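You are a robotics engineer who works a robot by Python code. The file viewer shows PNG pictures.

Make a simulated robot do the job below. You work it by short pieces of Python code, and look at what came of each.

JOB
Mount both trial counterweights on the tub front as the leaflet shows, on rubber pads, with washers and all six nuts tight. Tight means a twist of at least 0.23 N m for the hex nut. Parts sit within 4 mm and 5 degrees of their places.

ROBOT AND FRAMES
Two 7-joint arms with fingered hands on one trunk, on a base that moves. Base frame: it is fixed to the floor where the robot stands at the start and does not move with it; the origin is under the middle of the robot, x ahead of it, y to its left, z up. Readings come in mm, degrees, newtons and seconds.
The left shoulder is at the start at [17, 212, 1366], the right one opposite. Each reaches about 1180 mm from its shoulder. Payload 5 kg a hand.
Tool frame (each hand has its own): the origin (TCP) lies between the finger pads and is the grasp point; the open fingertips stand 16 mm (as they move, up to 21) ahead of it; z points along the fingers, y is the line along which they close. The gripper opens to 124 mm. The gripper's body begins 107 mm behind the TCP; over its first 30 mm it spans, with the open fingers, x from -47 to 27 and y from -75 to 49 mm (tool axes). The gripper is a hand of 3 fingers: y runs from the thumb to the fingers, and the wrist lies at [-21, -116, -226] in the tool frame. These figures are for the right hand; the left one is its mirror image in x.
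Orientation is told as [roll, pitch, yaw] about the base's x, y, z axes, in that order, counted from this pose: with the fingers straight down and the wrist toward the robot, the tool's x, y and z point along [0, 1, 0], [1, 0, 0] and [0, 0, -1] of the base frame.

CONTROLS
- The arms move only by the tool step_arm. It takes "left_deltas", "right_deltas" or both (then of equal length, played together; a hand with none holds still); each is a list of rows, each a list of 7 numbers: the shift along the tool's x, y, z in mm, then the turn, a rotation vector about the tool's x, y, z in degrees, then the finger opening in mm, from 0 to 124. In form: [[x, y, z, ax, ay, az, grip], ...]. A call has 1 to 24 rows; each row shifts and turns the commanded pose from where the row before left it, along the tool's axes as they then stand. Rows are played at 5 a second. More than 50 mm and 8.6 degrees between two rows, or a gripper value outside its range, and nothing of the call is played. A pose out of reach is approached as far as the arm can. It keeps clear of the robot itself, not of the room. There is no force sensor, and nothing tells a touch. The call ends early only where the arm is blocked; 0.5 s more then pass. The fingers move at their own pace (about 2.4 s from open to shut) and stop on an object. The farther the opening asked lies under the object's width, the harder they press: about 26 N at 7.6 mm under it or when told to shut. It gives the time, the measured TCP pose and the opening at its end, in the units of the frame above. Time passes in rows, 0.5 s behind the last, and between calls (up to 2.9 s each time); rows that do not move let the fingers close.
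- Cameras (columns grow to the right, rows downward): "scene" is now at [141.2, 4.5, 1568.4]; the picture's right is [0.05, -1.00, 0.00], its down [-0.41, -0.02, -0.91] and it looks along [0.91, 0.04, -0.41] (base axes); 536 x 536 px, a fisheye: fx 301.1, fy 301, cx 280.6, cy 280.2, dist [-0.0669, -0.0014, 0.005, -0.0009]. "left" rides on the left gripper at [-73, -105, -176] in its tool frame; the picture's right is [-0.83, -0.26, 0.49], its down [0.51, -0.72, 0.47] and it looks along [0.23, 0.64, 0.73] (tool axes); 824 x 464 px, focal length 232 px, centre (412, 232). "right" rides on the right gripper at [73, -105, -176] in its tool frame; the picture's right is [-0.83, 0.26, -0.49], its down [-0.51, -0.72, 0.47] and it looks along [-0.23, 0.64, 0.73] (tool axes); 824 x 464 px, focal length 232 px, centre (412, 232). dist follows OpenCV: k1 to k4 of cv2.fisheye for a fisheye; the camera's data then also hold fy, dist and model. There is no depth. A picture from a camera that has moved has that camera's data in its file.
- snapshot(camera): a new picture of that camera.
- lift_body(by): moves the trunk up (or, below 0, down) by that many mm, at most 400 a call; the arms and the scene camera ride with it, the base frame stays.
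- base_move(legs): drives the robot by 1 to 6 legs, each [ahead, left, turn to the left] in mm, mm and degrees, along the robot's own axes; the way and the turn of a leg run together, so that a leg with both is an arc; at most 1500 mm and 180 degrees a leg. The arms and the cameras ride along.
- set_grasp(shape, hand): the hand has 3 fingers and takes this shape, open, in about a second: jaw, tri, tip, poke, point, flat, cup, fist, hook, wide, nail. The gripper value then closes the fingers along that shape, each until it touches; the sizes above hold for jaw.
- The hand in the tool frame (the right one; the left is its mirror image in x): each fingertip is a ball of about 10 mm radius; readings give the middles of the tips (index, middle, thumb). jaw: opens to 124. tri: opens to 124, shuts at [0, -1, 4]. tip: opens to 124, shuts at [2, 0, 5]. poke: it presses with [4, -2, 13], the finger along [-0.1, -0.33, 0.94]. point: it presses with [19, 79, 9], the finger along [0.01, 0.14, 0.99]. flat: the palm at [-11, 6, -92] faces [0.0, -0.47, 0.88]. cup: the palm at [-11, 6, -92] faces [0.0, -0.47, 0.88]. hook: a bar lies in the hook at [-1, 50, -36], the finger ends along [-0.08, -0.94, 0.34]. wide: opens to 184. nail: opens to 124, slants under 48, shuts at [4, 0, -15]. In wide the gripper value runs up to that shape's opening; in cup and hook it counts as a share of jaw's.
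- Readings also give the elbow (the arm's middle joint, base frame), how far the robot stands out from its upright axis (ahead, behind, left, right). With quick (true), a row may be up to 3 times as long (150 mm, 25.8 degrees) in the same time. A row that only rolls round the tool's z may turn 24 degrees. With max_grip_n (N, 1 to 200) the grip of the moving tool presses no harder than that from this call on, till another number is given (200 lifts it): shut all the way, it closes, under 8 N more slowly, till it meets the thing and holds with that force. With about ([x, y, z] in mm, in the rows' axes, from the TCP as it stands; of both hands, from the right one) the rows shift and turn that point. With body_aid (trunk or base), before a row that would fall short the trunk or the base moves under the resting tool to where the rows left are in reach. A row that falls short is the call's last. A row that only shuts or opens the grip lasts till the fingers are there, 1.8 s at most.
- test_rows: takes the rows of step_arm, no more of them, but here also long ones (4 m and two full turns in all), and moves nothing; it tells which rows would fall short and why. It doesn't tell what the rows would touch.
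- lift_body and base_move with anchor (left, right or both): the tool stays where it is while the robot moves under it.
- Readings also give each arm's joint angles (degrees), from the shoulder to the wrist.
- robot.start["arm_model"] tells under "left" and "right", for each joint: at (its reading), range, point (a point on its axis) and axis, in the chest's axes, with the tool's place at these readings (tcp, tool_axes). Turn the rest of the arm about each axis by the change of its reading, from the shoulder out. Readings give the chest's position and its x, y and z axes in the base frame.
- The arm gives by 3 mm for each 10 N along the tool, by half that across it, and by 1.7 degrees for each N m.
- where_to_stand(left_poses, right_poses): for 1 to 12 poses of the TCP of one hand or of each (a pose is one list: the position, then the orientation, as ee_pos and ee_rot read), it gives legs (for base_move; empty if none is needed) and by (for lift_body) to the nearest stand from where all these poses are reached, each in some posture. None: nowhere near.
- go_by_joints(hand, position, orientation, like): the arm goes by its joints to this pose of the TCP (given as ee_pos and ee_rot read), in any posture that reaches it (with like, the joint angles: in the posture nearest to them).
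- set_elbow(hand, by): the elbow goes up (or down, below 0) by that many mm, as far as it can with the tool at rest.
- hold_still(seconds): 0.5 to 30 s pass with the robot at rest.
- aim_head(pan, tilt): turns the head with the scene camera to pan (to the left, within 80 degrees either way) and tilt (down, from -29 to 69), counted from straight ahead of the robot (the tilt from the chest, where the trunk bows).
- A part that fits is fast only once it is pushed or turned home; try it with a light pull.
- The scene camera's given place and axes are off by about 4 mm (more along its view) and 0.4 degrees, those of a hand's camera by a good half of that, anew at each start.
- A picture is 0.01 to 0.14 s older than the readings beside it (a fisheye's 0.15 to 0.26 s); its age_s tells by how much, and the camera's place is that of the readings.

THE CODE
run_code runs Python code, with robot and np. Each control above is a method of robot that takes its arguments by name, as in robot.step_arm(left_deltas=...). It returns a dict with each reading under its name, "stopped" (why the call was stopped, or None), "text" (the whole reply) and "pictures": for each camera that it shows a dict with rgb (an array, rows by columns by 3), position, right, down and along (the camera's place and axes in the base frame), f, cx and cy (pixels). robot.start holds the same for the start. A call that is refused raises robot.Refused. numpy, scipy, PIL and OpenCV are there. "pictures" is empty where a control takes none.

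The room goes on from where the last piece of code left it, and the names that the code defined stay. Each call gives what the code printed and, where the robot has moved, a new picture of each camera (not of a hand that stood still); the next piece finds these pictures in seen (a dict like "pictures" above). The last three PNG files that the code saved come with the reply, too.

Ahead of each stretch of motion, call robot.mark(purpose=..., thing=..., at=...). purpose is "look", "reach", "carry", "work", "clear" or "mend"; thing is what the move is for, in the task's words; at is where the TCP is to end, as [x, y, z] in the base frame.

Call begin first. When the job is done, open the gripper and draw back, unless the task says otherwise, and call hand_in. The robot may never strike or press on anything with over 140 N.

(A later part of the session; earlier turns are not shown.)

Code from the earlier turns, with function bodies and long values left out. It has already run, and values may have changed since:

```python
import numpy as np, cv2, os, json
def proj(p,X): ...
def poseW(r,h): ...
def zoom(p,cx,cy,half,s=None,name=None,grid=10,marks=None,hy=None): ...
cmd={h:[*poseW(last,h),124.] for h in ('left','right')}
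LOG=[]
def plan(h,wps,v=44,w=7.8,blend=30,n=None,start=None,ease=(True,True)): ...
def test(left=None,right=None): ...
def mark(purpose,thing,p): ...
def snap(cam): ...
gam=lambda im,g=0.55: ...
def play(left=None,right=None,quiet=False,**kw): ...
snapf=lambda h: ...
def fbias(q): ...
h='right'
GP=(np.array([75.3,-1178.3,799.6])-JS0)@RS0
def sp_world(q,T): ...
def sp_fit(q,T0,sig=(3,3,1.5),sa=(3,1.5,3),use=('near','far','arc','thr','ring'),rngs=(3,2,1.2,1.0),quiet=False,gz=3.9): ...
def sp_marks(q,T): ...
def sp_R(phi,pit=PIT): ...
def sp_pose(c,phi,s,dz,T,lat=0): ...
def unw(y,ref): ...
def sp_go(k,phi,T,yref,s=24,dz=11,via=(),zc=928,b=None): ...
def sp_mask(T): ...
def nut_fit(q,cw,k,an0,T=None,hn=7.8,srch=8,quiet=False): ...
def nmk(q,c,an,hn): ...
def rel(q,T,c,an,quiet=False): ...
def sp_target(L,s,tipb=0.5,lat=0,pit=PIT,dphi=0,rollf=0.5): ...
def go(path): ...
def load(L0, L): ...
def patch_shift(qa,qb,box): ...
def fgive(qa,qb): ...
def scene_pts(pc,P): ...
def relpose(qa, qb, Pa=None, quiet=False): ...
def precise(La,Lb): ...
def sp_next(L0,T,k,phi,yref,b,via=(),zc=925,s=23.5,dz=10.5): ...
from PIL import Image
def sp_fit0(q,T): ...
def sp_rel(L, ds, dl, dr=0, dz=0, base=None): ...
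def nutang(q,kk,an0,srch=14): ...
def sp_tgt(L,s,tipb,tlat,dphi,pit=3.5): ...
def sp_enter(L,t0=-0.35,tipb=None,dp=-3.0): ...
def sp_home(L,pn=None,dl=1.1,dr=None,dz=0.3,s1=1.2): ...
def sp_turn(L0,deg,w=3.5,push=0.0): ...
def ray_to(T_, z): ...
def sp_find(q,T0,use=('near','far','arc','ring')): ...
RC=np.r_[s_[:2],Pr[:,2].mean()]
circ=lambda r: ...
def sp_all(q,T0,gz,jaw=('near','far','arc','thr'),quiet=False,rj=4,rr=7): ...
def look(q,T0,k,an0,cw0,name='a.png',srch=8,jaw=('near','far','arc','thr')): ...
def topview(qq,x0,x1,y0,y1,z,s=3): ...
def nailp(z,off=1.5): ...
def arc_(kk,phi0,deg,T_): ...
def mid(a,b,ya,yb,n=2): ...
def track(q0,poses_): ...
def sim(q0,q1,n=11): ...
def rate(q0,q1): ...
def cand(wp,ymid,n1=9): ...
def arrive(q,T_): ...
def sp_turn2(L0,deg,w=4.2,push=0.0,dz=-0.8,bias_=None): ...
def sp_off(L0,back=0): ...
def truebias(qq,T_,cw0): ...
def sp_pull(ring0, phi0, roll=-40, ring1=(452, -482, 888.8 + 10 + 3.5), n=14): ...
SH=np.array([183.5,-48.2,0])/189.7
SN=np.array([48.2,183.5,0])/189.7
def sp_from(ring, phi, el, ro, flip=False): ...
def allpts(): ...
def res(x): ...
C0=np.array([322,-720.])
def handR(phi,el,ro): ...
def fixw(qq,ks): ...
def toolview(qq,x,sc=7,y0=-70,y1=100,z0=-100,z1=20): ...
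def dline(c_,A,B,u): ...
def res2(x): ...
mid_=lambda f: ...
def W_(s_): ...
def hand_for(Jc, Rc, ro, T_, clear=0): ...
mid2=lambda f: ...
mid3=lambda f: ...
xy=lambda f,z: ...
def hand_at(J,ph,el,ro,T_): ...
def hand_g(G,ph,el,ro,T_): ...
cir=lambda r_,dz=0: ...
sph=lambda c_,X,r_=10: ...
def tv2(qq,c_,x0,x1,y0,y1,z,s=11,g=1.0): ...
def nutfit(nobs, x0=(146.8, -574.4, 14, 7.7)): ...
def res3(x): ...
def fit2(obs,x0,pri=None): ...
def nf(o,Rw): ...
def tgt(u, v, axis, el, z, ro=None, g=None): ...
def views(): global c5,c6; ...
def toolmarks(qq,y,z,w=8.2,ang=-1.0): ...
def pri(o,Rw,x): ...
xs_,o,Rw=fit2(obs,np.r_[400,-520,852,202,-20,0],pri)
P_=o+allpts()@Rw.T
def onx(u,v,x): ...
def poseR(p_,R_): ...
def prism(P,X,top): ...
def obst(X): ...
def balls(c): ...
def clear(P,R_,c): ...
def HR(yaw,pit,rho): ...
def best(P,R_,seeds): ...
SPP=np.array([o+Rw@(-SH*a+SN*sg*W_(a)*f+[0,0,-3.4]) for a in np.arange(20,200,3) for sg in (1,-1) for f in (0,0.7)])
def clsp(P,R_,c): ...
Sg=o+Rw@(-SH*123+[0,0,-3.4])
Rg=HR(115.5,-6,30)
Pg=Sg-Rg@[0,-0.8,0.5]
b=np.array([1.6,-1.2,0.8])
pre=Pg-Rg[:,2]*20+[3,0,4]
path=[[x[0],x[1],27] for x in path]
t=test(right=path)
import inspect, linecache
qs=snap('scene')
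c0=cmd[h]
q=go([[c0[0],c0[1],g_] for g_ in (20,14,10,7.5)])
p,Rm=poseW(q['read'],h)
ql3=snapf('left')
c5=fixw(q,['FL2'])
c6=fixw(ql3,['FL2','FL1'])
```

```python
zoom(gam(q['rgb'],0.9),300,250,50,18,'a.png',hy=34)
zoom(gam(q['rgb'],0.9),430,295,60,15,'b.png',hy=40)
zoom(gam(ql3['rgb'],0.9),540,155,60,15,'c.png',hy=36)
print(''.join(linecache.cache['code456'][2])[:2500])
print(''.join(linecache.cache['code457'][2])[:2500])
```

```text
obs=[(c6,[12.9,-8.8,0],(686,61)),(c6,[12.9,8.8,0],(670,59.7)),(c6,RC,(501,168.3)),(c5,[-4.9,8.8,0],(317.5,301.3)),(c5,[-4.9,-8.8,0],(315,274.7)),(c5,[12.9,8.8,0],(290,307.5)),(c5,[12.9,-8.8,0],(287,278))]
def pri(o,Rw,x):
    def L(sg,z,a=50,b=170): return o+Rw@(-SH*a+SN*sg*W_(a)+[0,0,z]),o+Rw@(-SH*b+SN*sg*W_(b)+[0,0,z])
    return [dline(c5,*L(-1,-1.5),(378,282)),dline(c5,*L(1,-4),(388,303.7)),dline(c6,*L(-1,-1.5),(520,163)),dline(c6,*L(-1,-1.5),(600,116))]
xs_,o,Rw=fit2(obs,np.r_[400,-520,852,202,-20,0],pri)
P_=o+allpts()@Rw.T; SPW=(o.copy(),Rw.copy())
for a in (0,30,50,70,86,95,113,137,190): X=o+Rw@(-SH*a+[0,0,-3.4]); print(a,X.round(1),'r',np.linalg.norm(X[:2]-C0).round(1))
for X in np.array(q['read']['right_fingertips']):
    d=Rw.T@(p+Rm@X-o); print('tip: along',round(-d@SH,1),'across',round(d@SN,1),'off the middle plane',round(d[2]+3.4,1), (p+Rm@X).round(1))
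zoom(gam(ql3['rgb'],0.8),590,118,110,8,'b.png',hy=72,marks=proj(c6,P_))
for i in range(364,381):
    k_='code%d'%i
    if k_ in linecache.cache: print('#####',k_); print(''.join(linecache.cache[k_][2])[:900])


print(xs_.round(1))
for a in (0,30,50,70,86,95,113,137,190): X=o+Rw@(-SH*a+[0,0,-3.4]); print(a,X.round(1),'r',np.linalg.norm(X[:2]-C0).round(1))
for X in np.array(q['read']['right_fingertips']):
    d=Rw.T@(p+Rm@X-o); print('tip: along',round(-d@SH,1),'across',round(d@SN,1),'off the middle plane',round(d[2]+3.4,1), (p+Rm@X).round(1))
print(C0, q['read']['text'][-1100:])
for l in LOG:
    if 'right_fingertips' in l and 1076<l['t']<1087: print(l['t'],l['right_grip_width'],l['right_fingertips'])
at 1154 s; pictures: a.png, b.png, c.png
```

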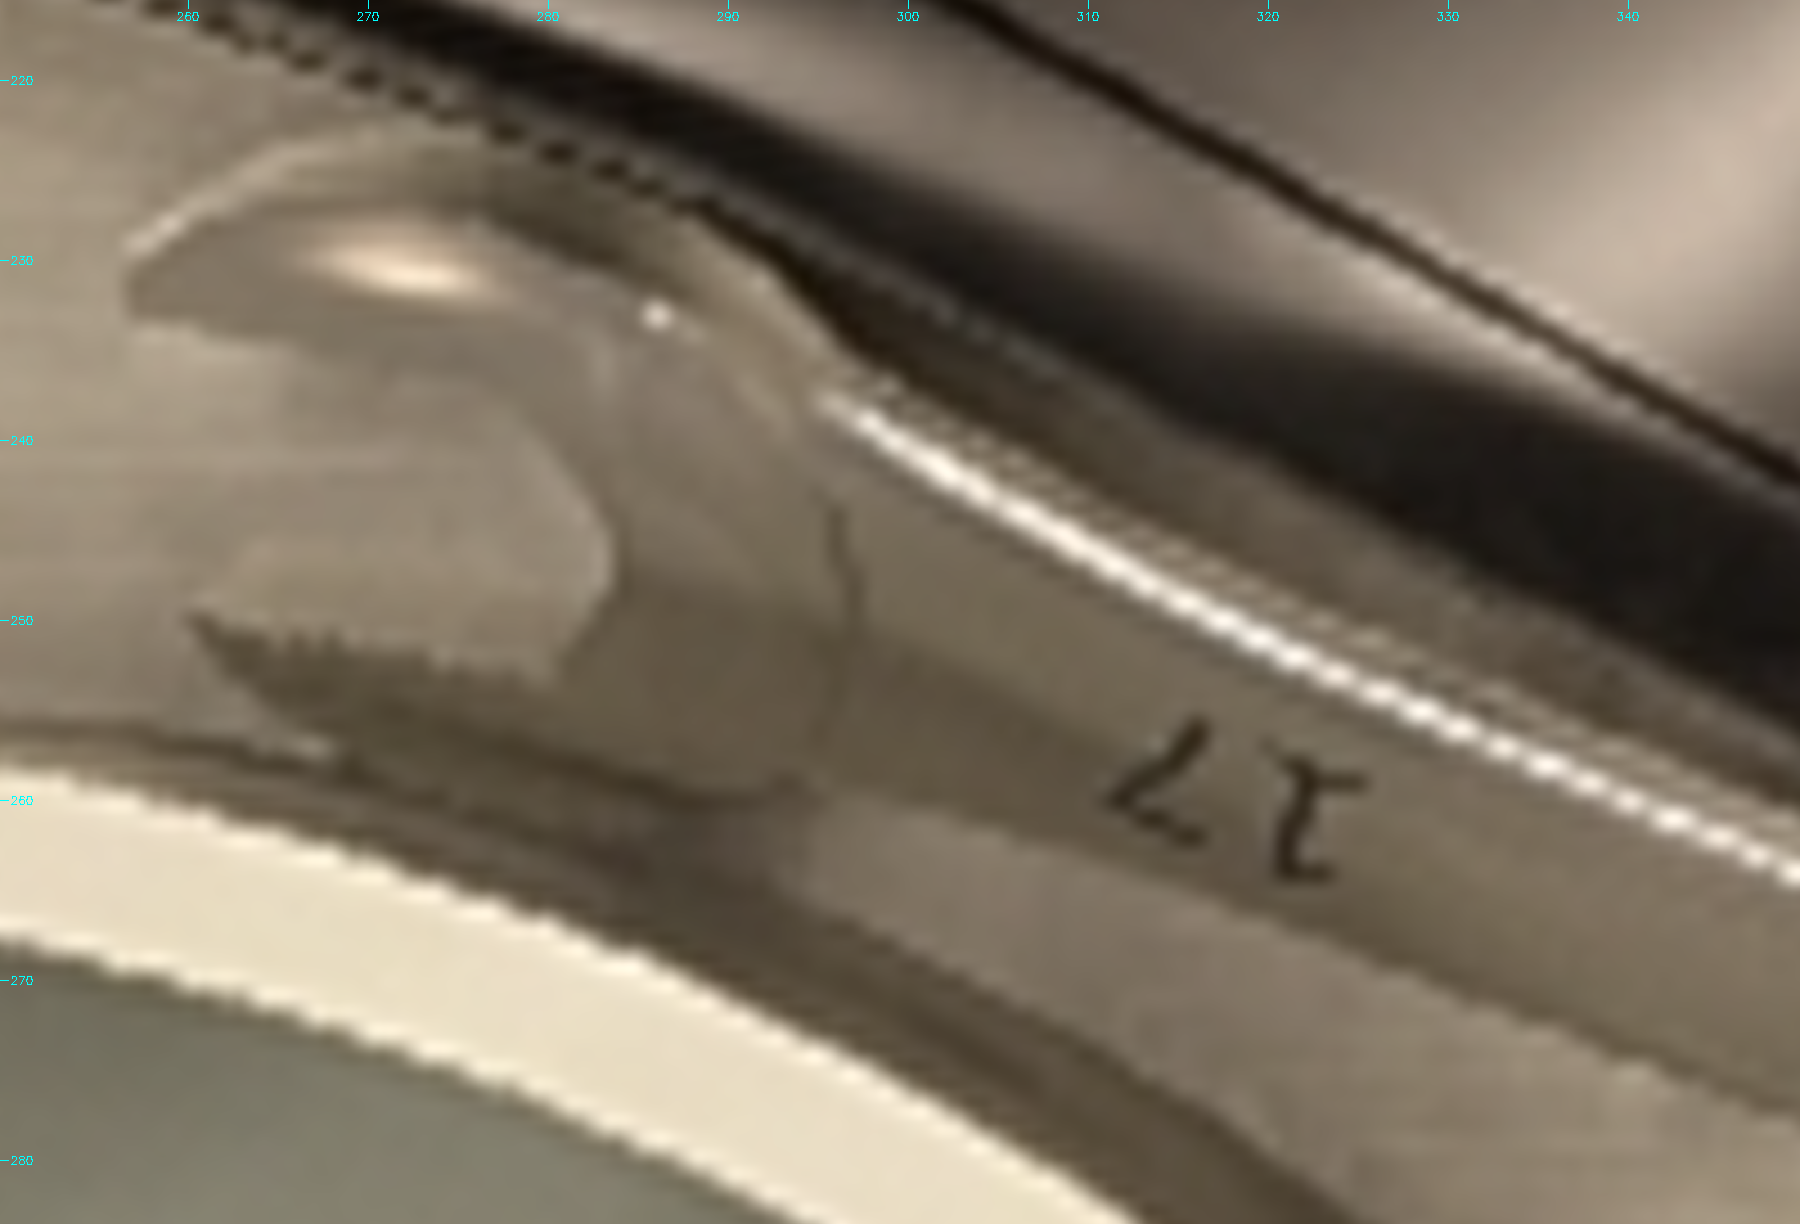

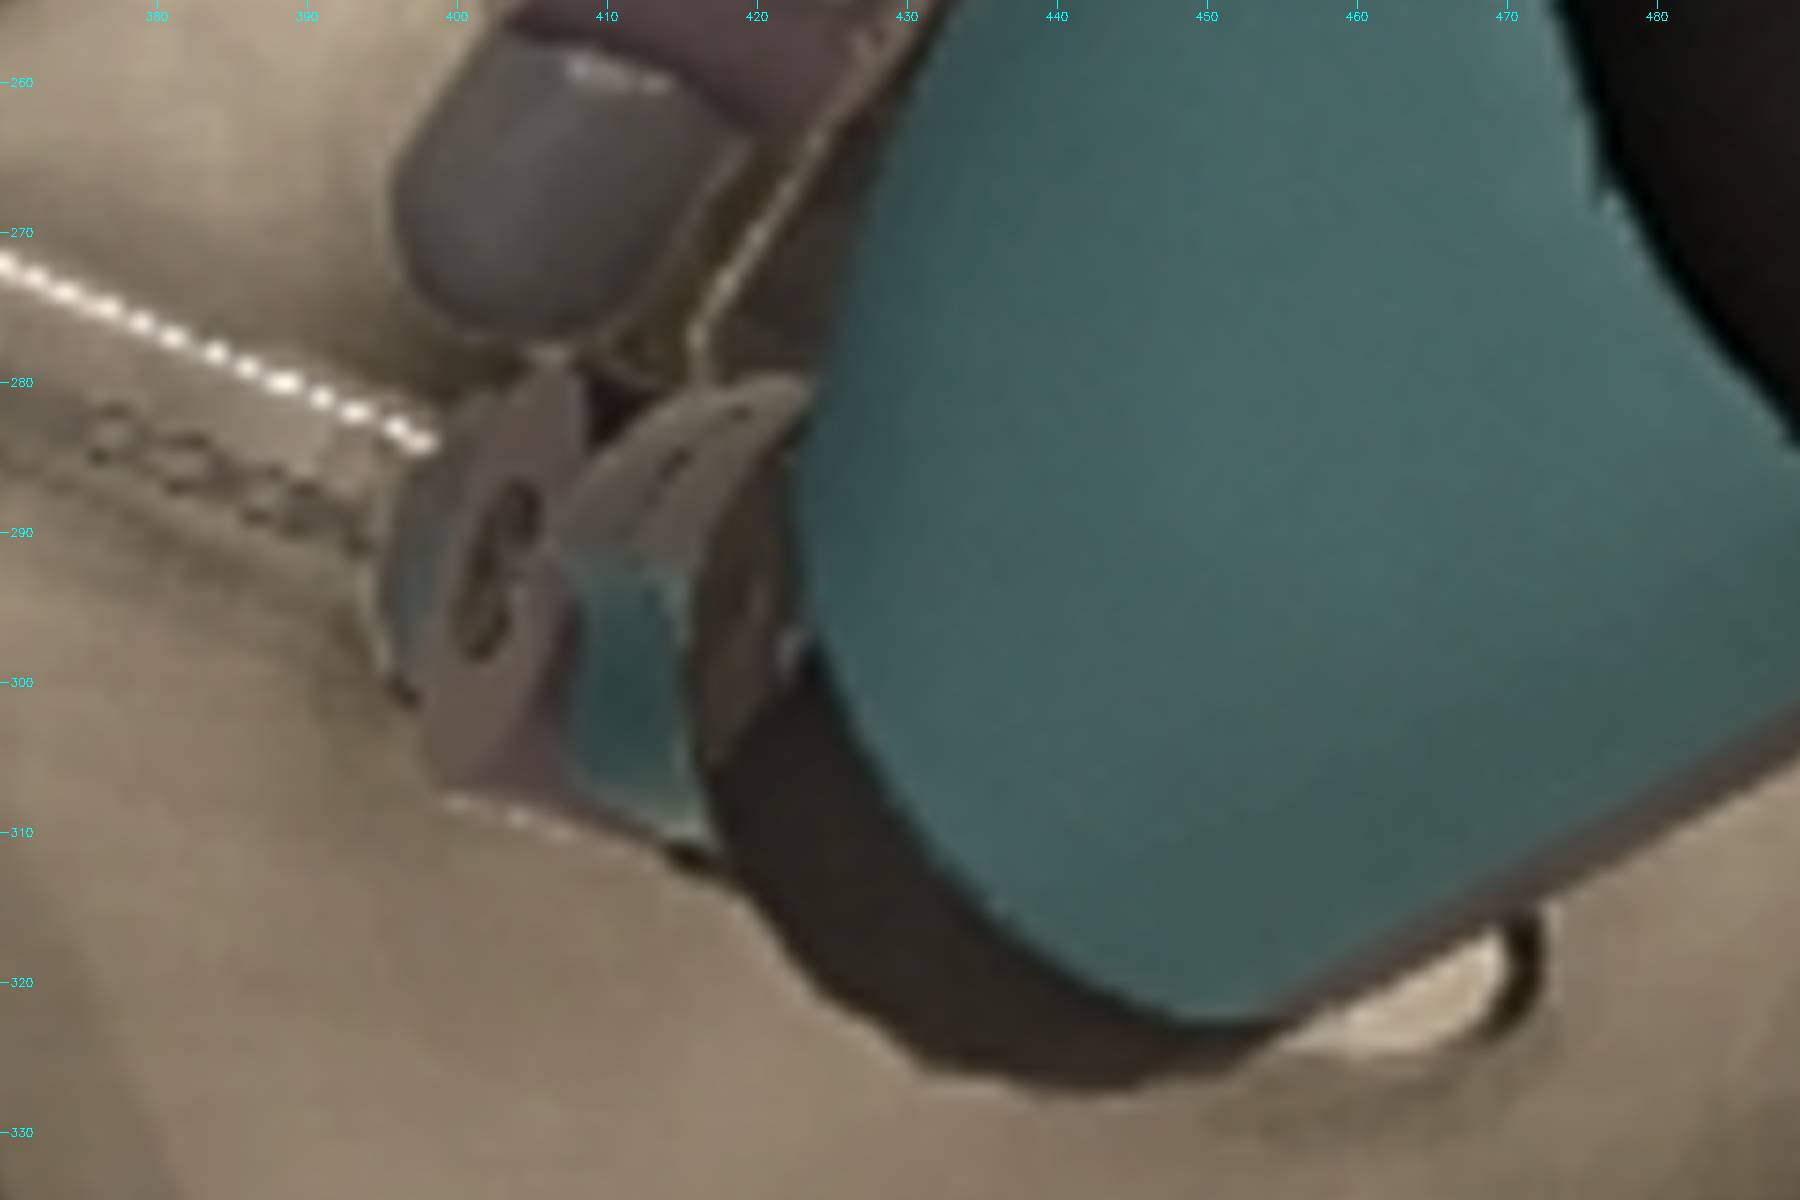

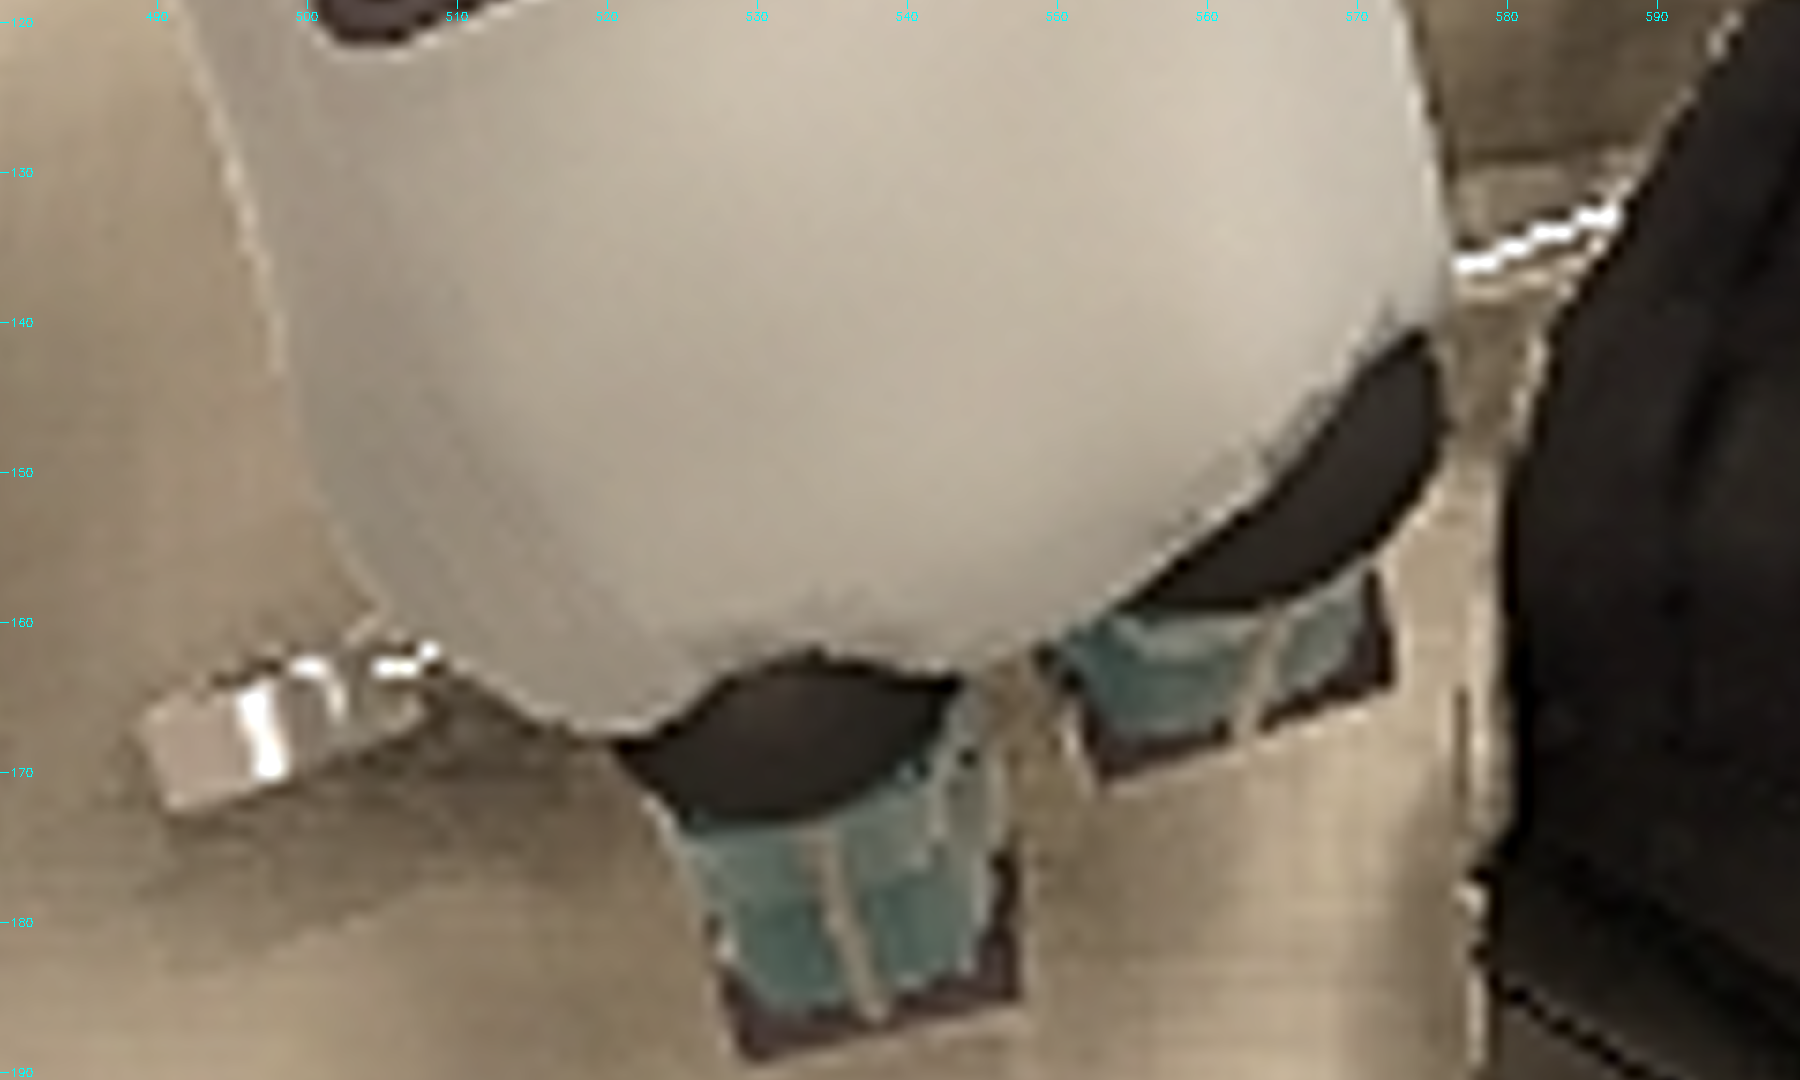

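```python
obs=[(c5,[12.9,-8.8,0],(256.7,233)),(c5,[12.9,8.8,0],(260.3,249.7)),(c5,[-4.9,8.8,0],(280,253.3)),(c5,[-4.9,-8.8,0],(277.5,237)),(c6,RC,(498,164.2))]
def pri(o,Rw,x):
    def L(sg,z,a=50,b=170): return o+Rw@(-SH*a+SN*sg*W_(a)+[0,0,z]),o+Rw@(-SH*b+SN*sg*W_(b)+[0,0,z])
    return [dline(c5,*L(-1,-1.5),(398,284)),dline(c5,*L(-1,-1.5),(335,258)),dline(c5,*L(1,-1.5),(340,274)),dline(c5,*L(1,-1.5),(385,292)),dline(c6,*L(-1,-1.8),(582,134.3))]
xs_,o,Rw=fit2(obs,np.r_[385,-500,855,212,0,-40],pri)
P_=o+allpts()@Rw.T; SPW=(o.copy(),Rw.copy())
for a in (0,30,50,70,86,95,113,137,190): X=o+Rw@(-SH*a+[0,0,-3.4]); print(a,X.round(1),'r',np.linalg.norm(X[:2]-C0).round(1),'tool',(Rm.T@(X-p)).round(1))
for X in np.array(q['read']['right_fingertips']):
    d=Rw.T@(p+Rm@X-o); print('tip: along',round(-d@SH,1),'across',round(d@SN,1),'off the middle plane',round(d[2]+3.4,1), (p+Rm@X).round(1))
print(P_[:,2].min())
zoom(gam(q['rgb'],0.8),365,270,125,7,'a.png',hy=70,marks=proj(c5,P_))
zoom(gam(ql3['rgb'],0.9),560,145,80,11,'b.png',hy=46,marks=proj(c6,P_))
```

```text
[ 390.9 -507.8  857.5  212.6    0.1  -41.5] rms 0.55 jaw [ 230.5 -609.1  856. ] ring in tool [-67.2   2.6  11.9]
axis 223.7; origin u -73.7 v -46.6 z -41.1; far tip u -58.5 v -48.1 z -37.6; near tip u -67.2 v -58.5 z -48.9
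0 [ 229.3 -607.2  853.4] r 146.0 tool [120.2  -9.4  39.3]
30 [ 254.6 -591.1  853.5] r 145.5 tool [90.6 -7.5 35. ]
50 [ 271.5 -580.3  853.5] r 148.6 tool [70.8 -6.2 32.1]
70 [ 288.3 -569.5  853.6] r 154.2 tool [51.1 -5.  29.2]
86 [ 301.8 -560.9  853.6] r 160.4 tool [35.3 -3.9 26.9]
95 [ 309.4 -556.   853.6] r 164.4 tool [26.4 -3.4 25.6]
113 [ 324.5 -546.3  853.7] r 173.7 tool [ 8.6 -2.2 23. ]
137 [ 344.8 -533.4  853.7] r 188.0 tool [-15.1  -0.7  19.5]
190 [ 389.4 -504.9  853.8] r 225.5 tool [-67.5   2.7  11.9]
tip: along 116.3 across -22.5 off the middle plane -6.9 [ 315.7 -526.5  863.5]
tip: along 141.2 across -17.9 off the middle plane -8.9 [ 337.9 -514.9  858.9]
tip: along 123.8 across -14.2 off the middle plane 15.1 [ 333.2 -540.1  874.4]
848.1753454010124
at 1154 s; pictures: a.png, b.png
```

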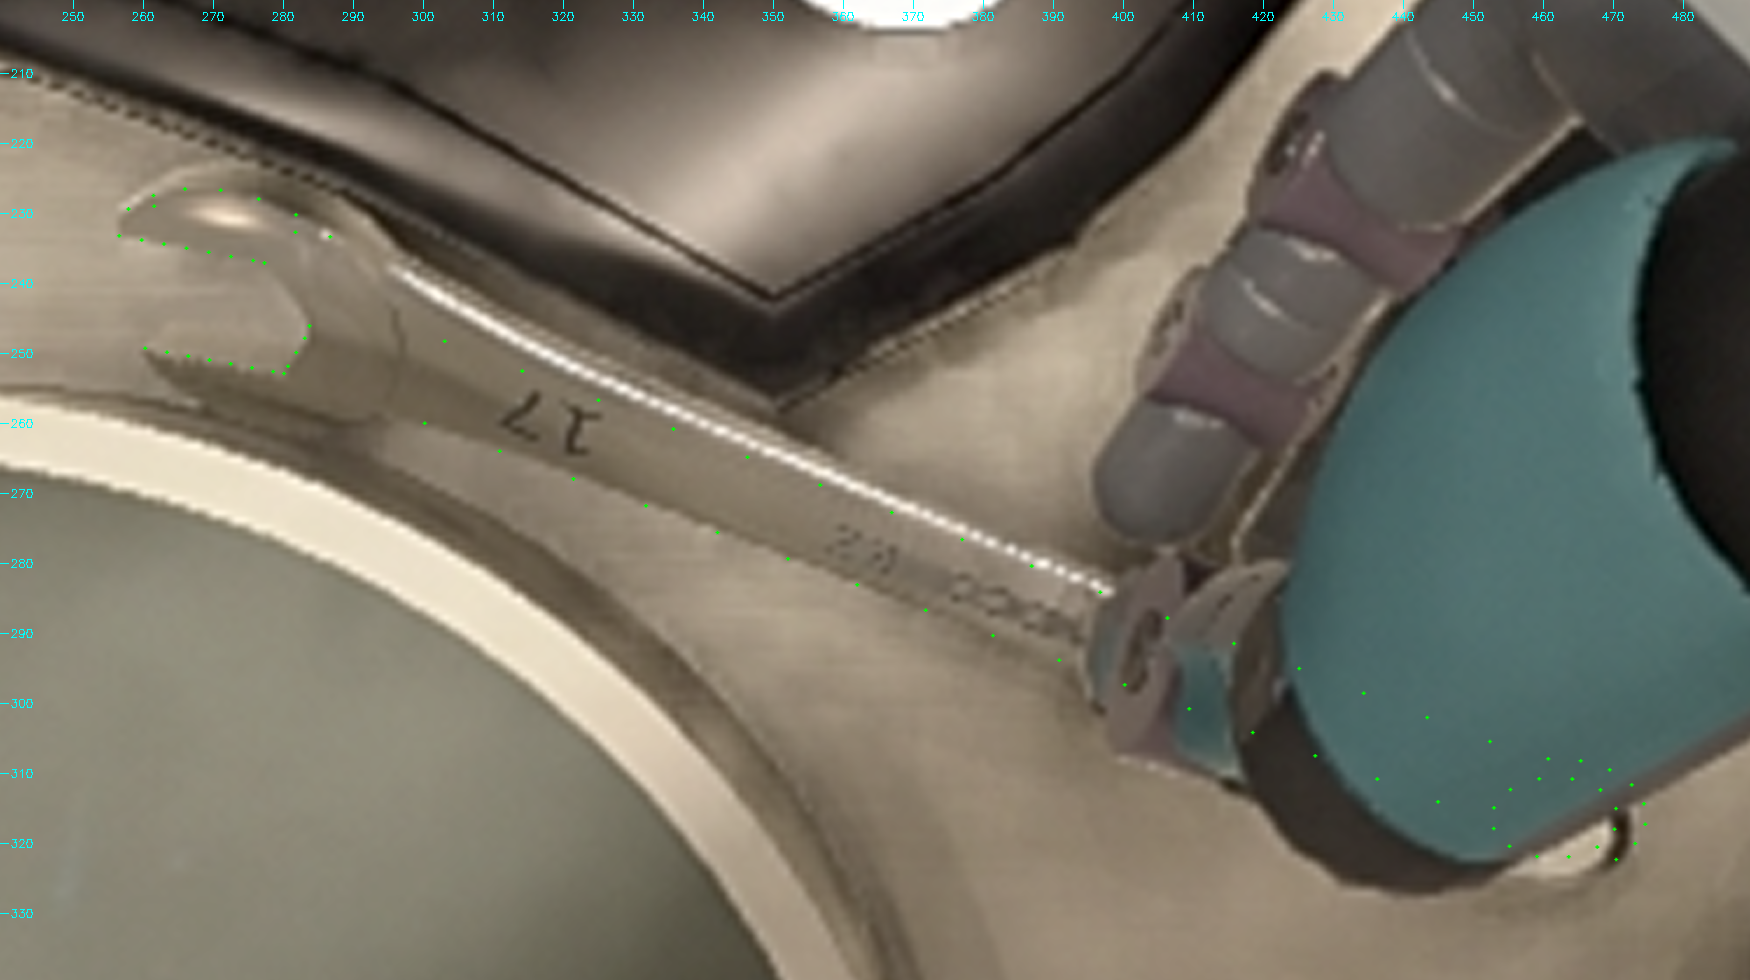

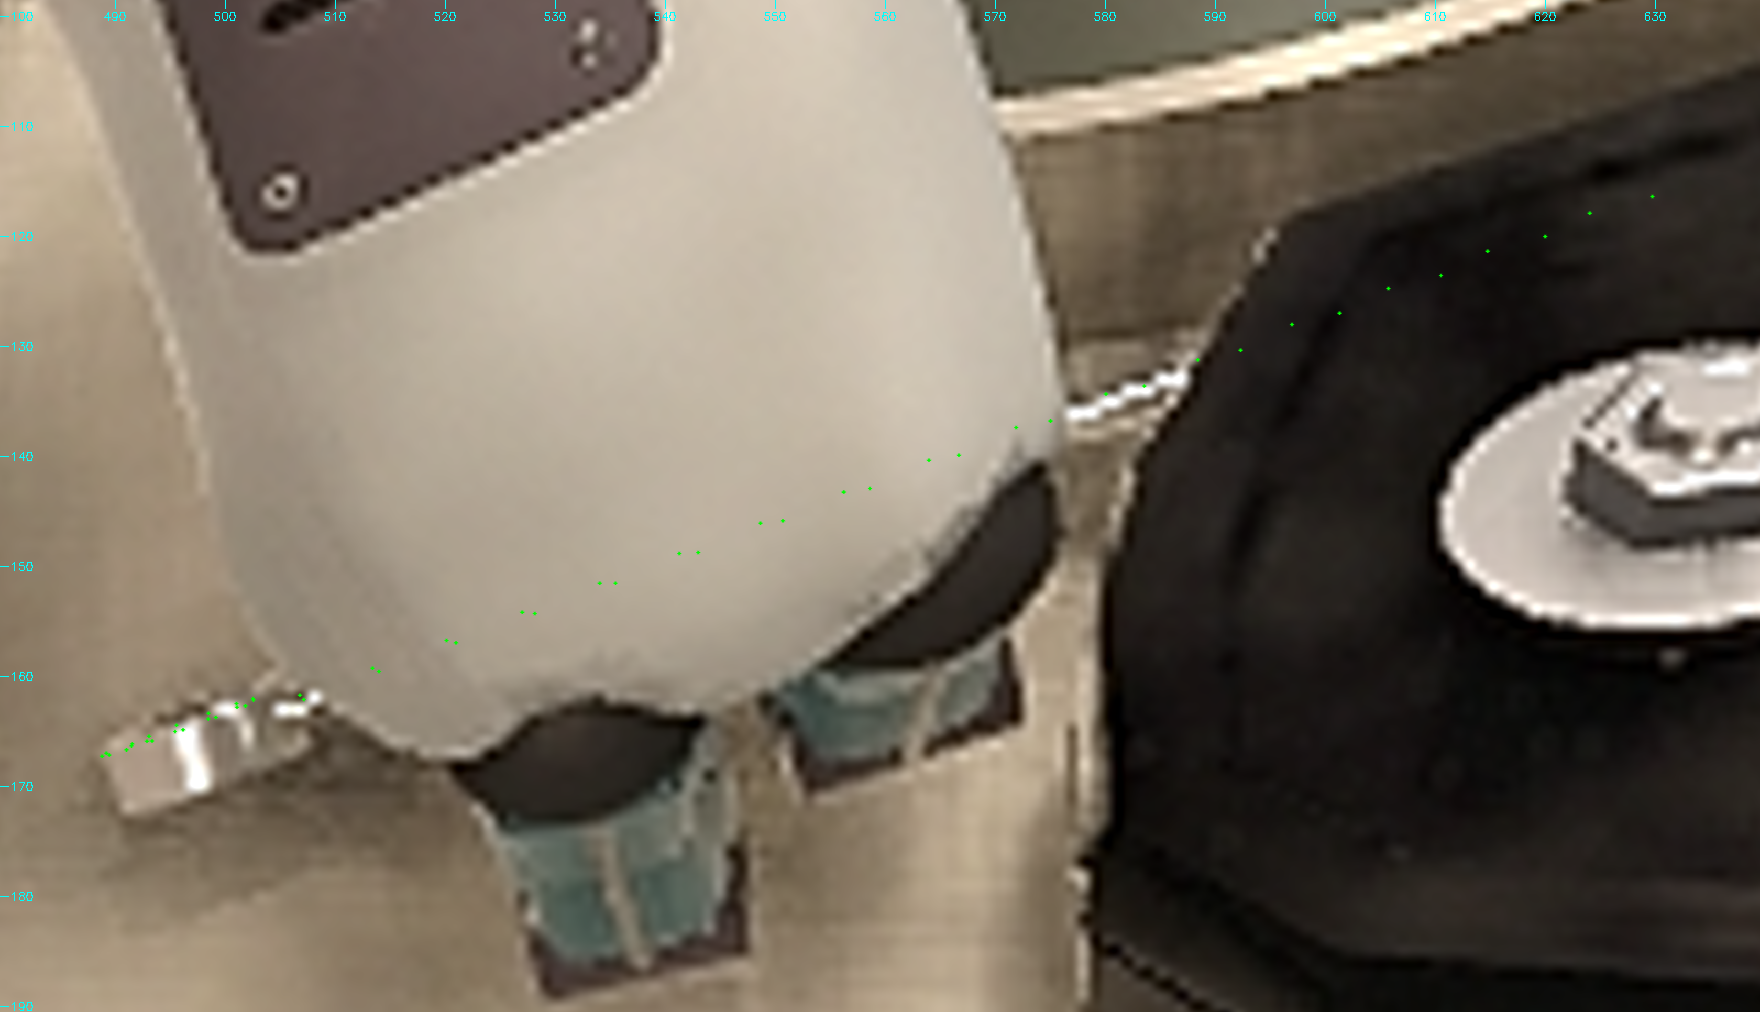

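```python
SPP=np.array([o+Rw@(-SH*a+SN*sg*W_(a)*f+[0,0,-3.4]) for a in np.arange(20,200,2) for sg in (1,-1) for f in (0,0.7)])
for al in (110,116,122,128):
    Sg=o+Rw@(-SH*al+[0,0,-3.4]); Sg[2]=856.2
    for yaw in (122.6,118):
        out=[]
        for rho in (5,10,15,20):
            R_=HR(yaw,0,rho); P=Sg-R_@[0,-0.3,4]; out.append('r%d: %.1f(%d) %.1f(%d) sp %.1f'%(rho,*clear(P,R_,23),*clear(P,R_,5),clsp(P,R_,23)))
        print(al,yaw,out)
print(p,fbias(q),cmd[h][2])
for l in LOG:
    if 'right_fingertips' in l and l['t']>1000 and 3.5<l['right_grip_width']<7.5: print(l['t'],l['right_grip_width'],l['right_fingertips'])
```

```text
110 122.6 ['r5: -8.4(3) -5.2(3) sp 4.9', 'r10: -9.0(3) -6.5(3) sp 5.1', 'r15: -9.6(3) -7.5(3) sp 5.3', 'r20: -10.0(3) -8.3(3) sp 5.6']
110 118 ['r5: -4.5(3) -2.4(3) sp 3.9', 'r10: -5.0(3) -3.4(3) sp 4.1', 'r15: -5.4(3) -4.2(3) sp 4.3', 'r20: -5.7(4) -4.6(4) sp 4.6']
116 122.6 ['r5: -2.6(3) -0.1(3) sp 5.0', 'r10: -3.3(3) -1.3(3) sp 5.2', 'r15: -3.8(3) -2.1(3) sp 5.4', 'r20: -4.9(4) -3.7(4) sp 5.6']
116 118 ['r5: 1.2(3) 2.8(3) sp 4.0', 'r10: 0.8(3) 2.0(3) sp 4.2', 'r15: -0.8(0) 1.5(0) sp 4.4', 'r20: -2.6(0) 0.5(0) sp 4.6']
122 122.6 ['r5: 2.8(0) 3.6(0) sp 5.1', 'r10: 1.0(0) 2.6(0) sp 5.2', 'r15: -0.8(0) 1.5(0) sp 5.4', 'r20: -2.6(0) 0.5(0) sp 5.7']
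122 118 ['r5: 2.8(0) 3.6(0) sp 4.1', 'r10: 1.0(0) 2.6(0) sp 4.2', 'r15: -0.8(0) 1.5(0) sp 4.4', 'r20: -2.6(0) 0.5(0) sp 4.7']
128 122.6 ['r5: 2.8(0) 3.6(0) sp 5.1', 'r10: 1.0(0) 2.6(0) sp 5.3', 'r15: -0.8(0) 1.5(0) sp 5.5', 'r20: -2.6(0) 0.5(0) sp 5.7']
128 118 ['r5: 2.8(0) 3.6(0) sp 4.2', 'r10: 1.0(0) 2.6(0) sp 4.3', 'r15: -0.8(0) 1.5(0) sp 4.5', 'r20: -2.6(0) 0.5(0) sp 4.7']
[ 328.1 -529.9  871.6] [2.6 0.  0.9] 7.5
1054.2 6.5 [[6.5, 12.6, -14.5], [-13.0, -4.1, -69.5], [-0.9, -18.5, -16.0]]
1080.8 5.9 [[8.5, 8.3, 4.1], [-15.4, 12.1, 3.3], [1.7, -5.5, 1.3]]
1083.1 4.8 [[9.2, 7.7, 4.4], [-15.7, 10.9, 4.1], [0.8, -7.0, 1.5]]
1132.8 5.8 [[5.9, 9.9, -13.6], [-11.5, -4.5, -56.1], [2.3, -20.8, -15.6]]
at 1154 s; pictures: none, as the robot has not moved
```

```python
Sg=o+Rw@(-SH*123+[0,0,-3.4]); Sg[2]=856.0; Rg=HR(121.5,0,8); Pg=Sg-Rg@[0,-0.3,4]; b=np.array([2.0,-0.6,0.8])
mid=Pg+[-1.5,2.5,8]; 
path=plan(h,[(mid-b,HR(120,-1.5,13),22),(Pg-b,Rg,22)],v=8,w=6.0,blend=5); path=[[x[0],x[1],22] for x in path]
for x in path: print((x[0]+b).round(1),np.round(clear(x[0]+b,x[1],22),1),round(clsp(x[0]+b,x[1],22),1))
t=test(right=path); assert 'every row' in t['text']
assert min(clear(x[0]+b,x[1],22)[0] for x in path)>0.8 and min(clsp(x[0]+b,x[1],22) for x in path)>1
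mark('mend','spanner',Pg)
q=go(path); p,Rm=poseW(q['read'],h); ql3=snapf('left'); c5=fixw(q,['FL2']); c6=fixw(ql3,['FL2','FL1']); print(p.round(1),'shaft in tool',(Rm.T@(Sg-p)).round(1))
zoom(gam(q['rgb'],0.8),365,270,125,7,'a.png',hy=70,marks=proj(c5,P_))
zoom(gam(ql3['rgb'],0.9),545,160,70,12,'b.png',hy=40,marks=proj(c6,P_))
```

```text
[ 328.  -531.5  871.1] [5.1 7. ] 9.0
[ 328.9 -533.3  870.1] [5.7 7. ] 8.2
[ 330.  -535.5  868.9] [6. 3.] 7.2
[ 331.1 -537.8  866.5] [5.4 3. ] 5.9
[ 332.1 -539.5  862.3] [3.3 7. ] 4.9
[ 332.5 -540.2  859.9] [1.6 0. ] 4.7
6 rows: every row is in reach
right fingertips at the last pose, as now bent (base frame): [[1141.0, -300.0, 854.0], [1148.0, -276.0, 853.0], [1167.0, -299.0, 858.0]]
t 1155.6 yaw 121.5 g 21.6 [[9.4, 19.9, 5.3], [-15.8, 21.0, 4.9], [0.4, -21.3, 2.6]] bias [ 1.5 -1.4  0.2] dyaw -0.34
right FL2 [-0.5 -0.2  0. ]
[ 0.4  0.2 -0.1  0.  -0.  -0. ]
left FL2 [ 1.8  2.8 -0. ]
left FL1 [ 2.7  3.1 -0. ]
[-0.9 -0.5  1.  -0.1  0.1 -0.2]
[ 332.  -541.   859.3] shaft in tool [-0.8 -0.   3.3]
at 1156 s; pictures: scene, right, a.png, b.png
```

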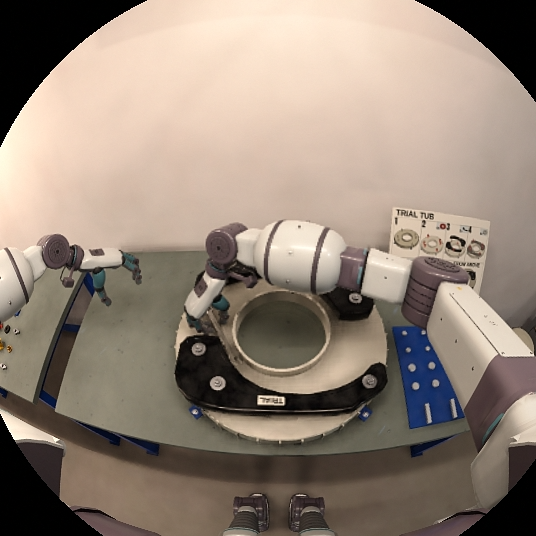

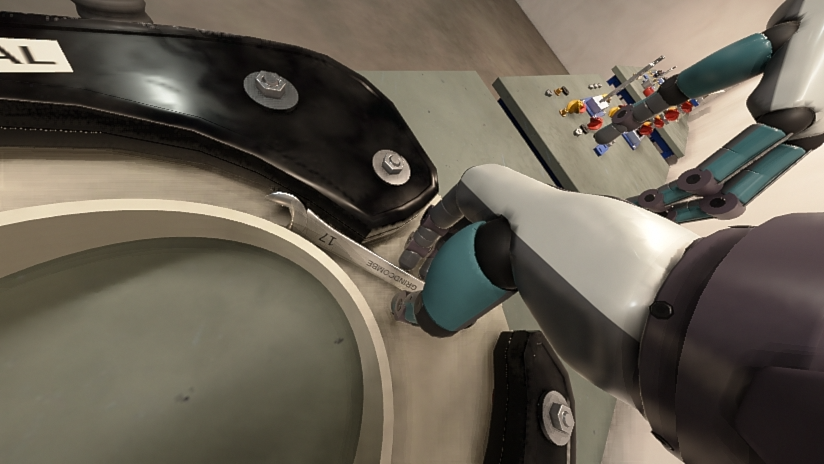

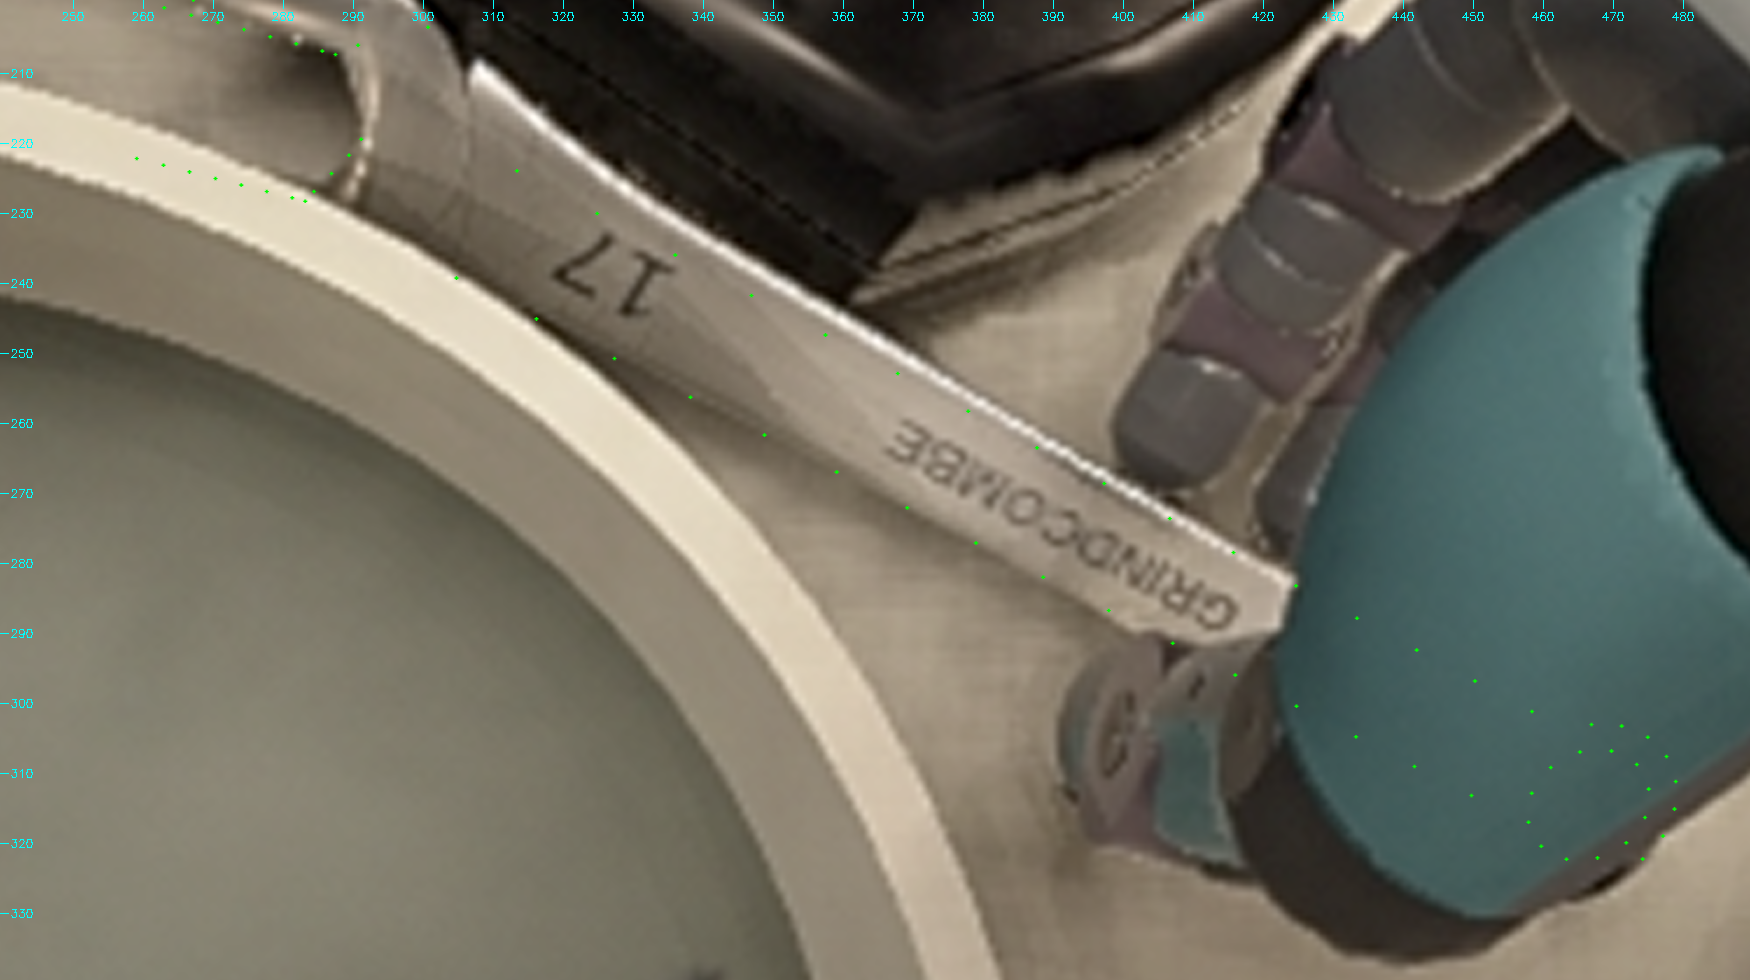

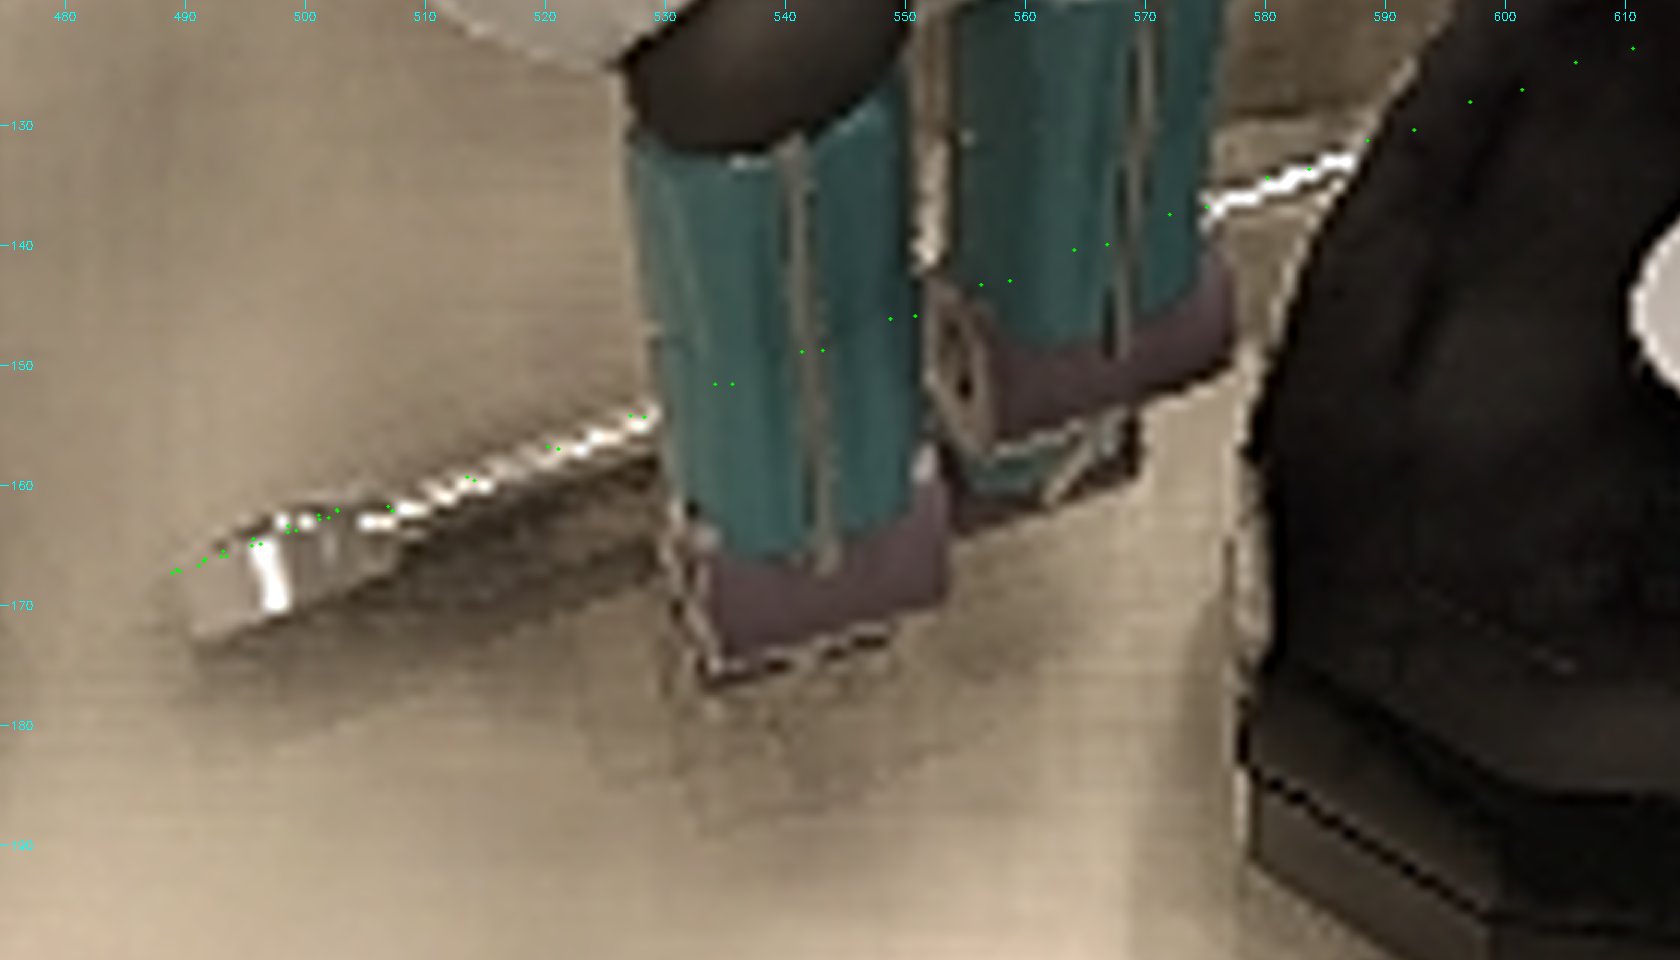

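```python
c0=[np.array(x).copy() for x in cmd[h]]
r=play(right=[[c0[0],c0[1],0]],max_grip_n=22,quiet=True); print(r['t'],r['right_grip_width'],r['right_fingertips'])
ft=np.array(r['right_fingertips'])
if 3.5<r['right_grip_width']<8 and ft[:,2].min()>-1:
    mark('carry','spanner',c0[0]+[0,0,75])
    q=go([[c0[0]+[0,0,dz],c0[1],0] for dz in (4,14,32,52,68,75)])
else: q=snapf(h)
p,Rm=poseW(q['read'],h); ql3=snapf('left'); c5=fixw(q,['FL2']); c6=fixw(ql3,['FL2','FL1']); print(p.round(1))
zoom(gam(q['rgb'],0.8),355,240,125,7,'a.png',hy=80)
zoom(gam(ql3['rgb'],0.9),580,90,110,8,'b.png',hy=70)
```

```text
1156.9 0.0 [[9.2, 8.4, 4.6], [-16.4, 7.4, 5.2], [0.2, -10.7, 4.2]]
right FL2 [0.3 1.1 0. ]
[-0.3 -0.6 -0.3 -0.1  0.   0. ]
left FL2 [ 1.7  1.9 -0. ]
left FL1 [ 3.   2.3 -0. ]
[-0.5  0.8  1.6 -0.1  0.1 -0.2]
[ 332.  -539.1  867.5]
at 1157 s; pictures: scene, right, a.png, b.png
```

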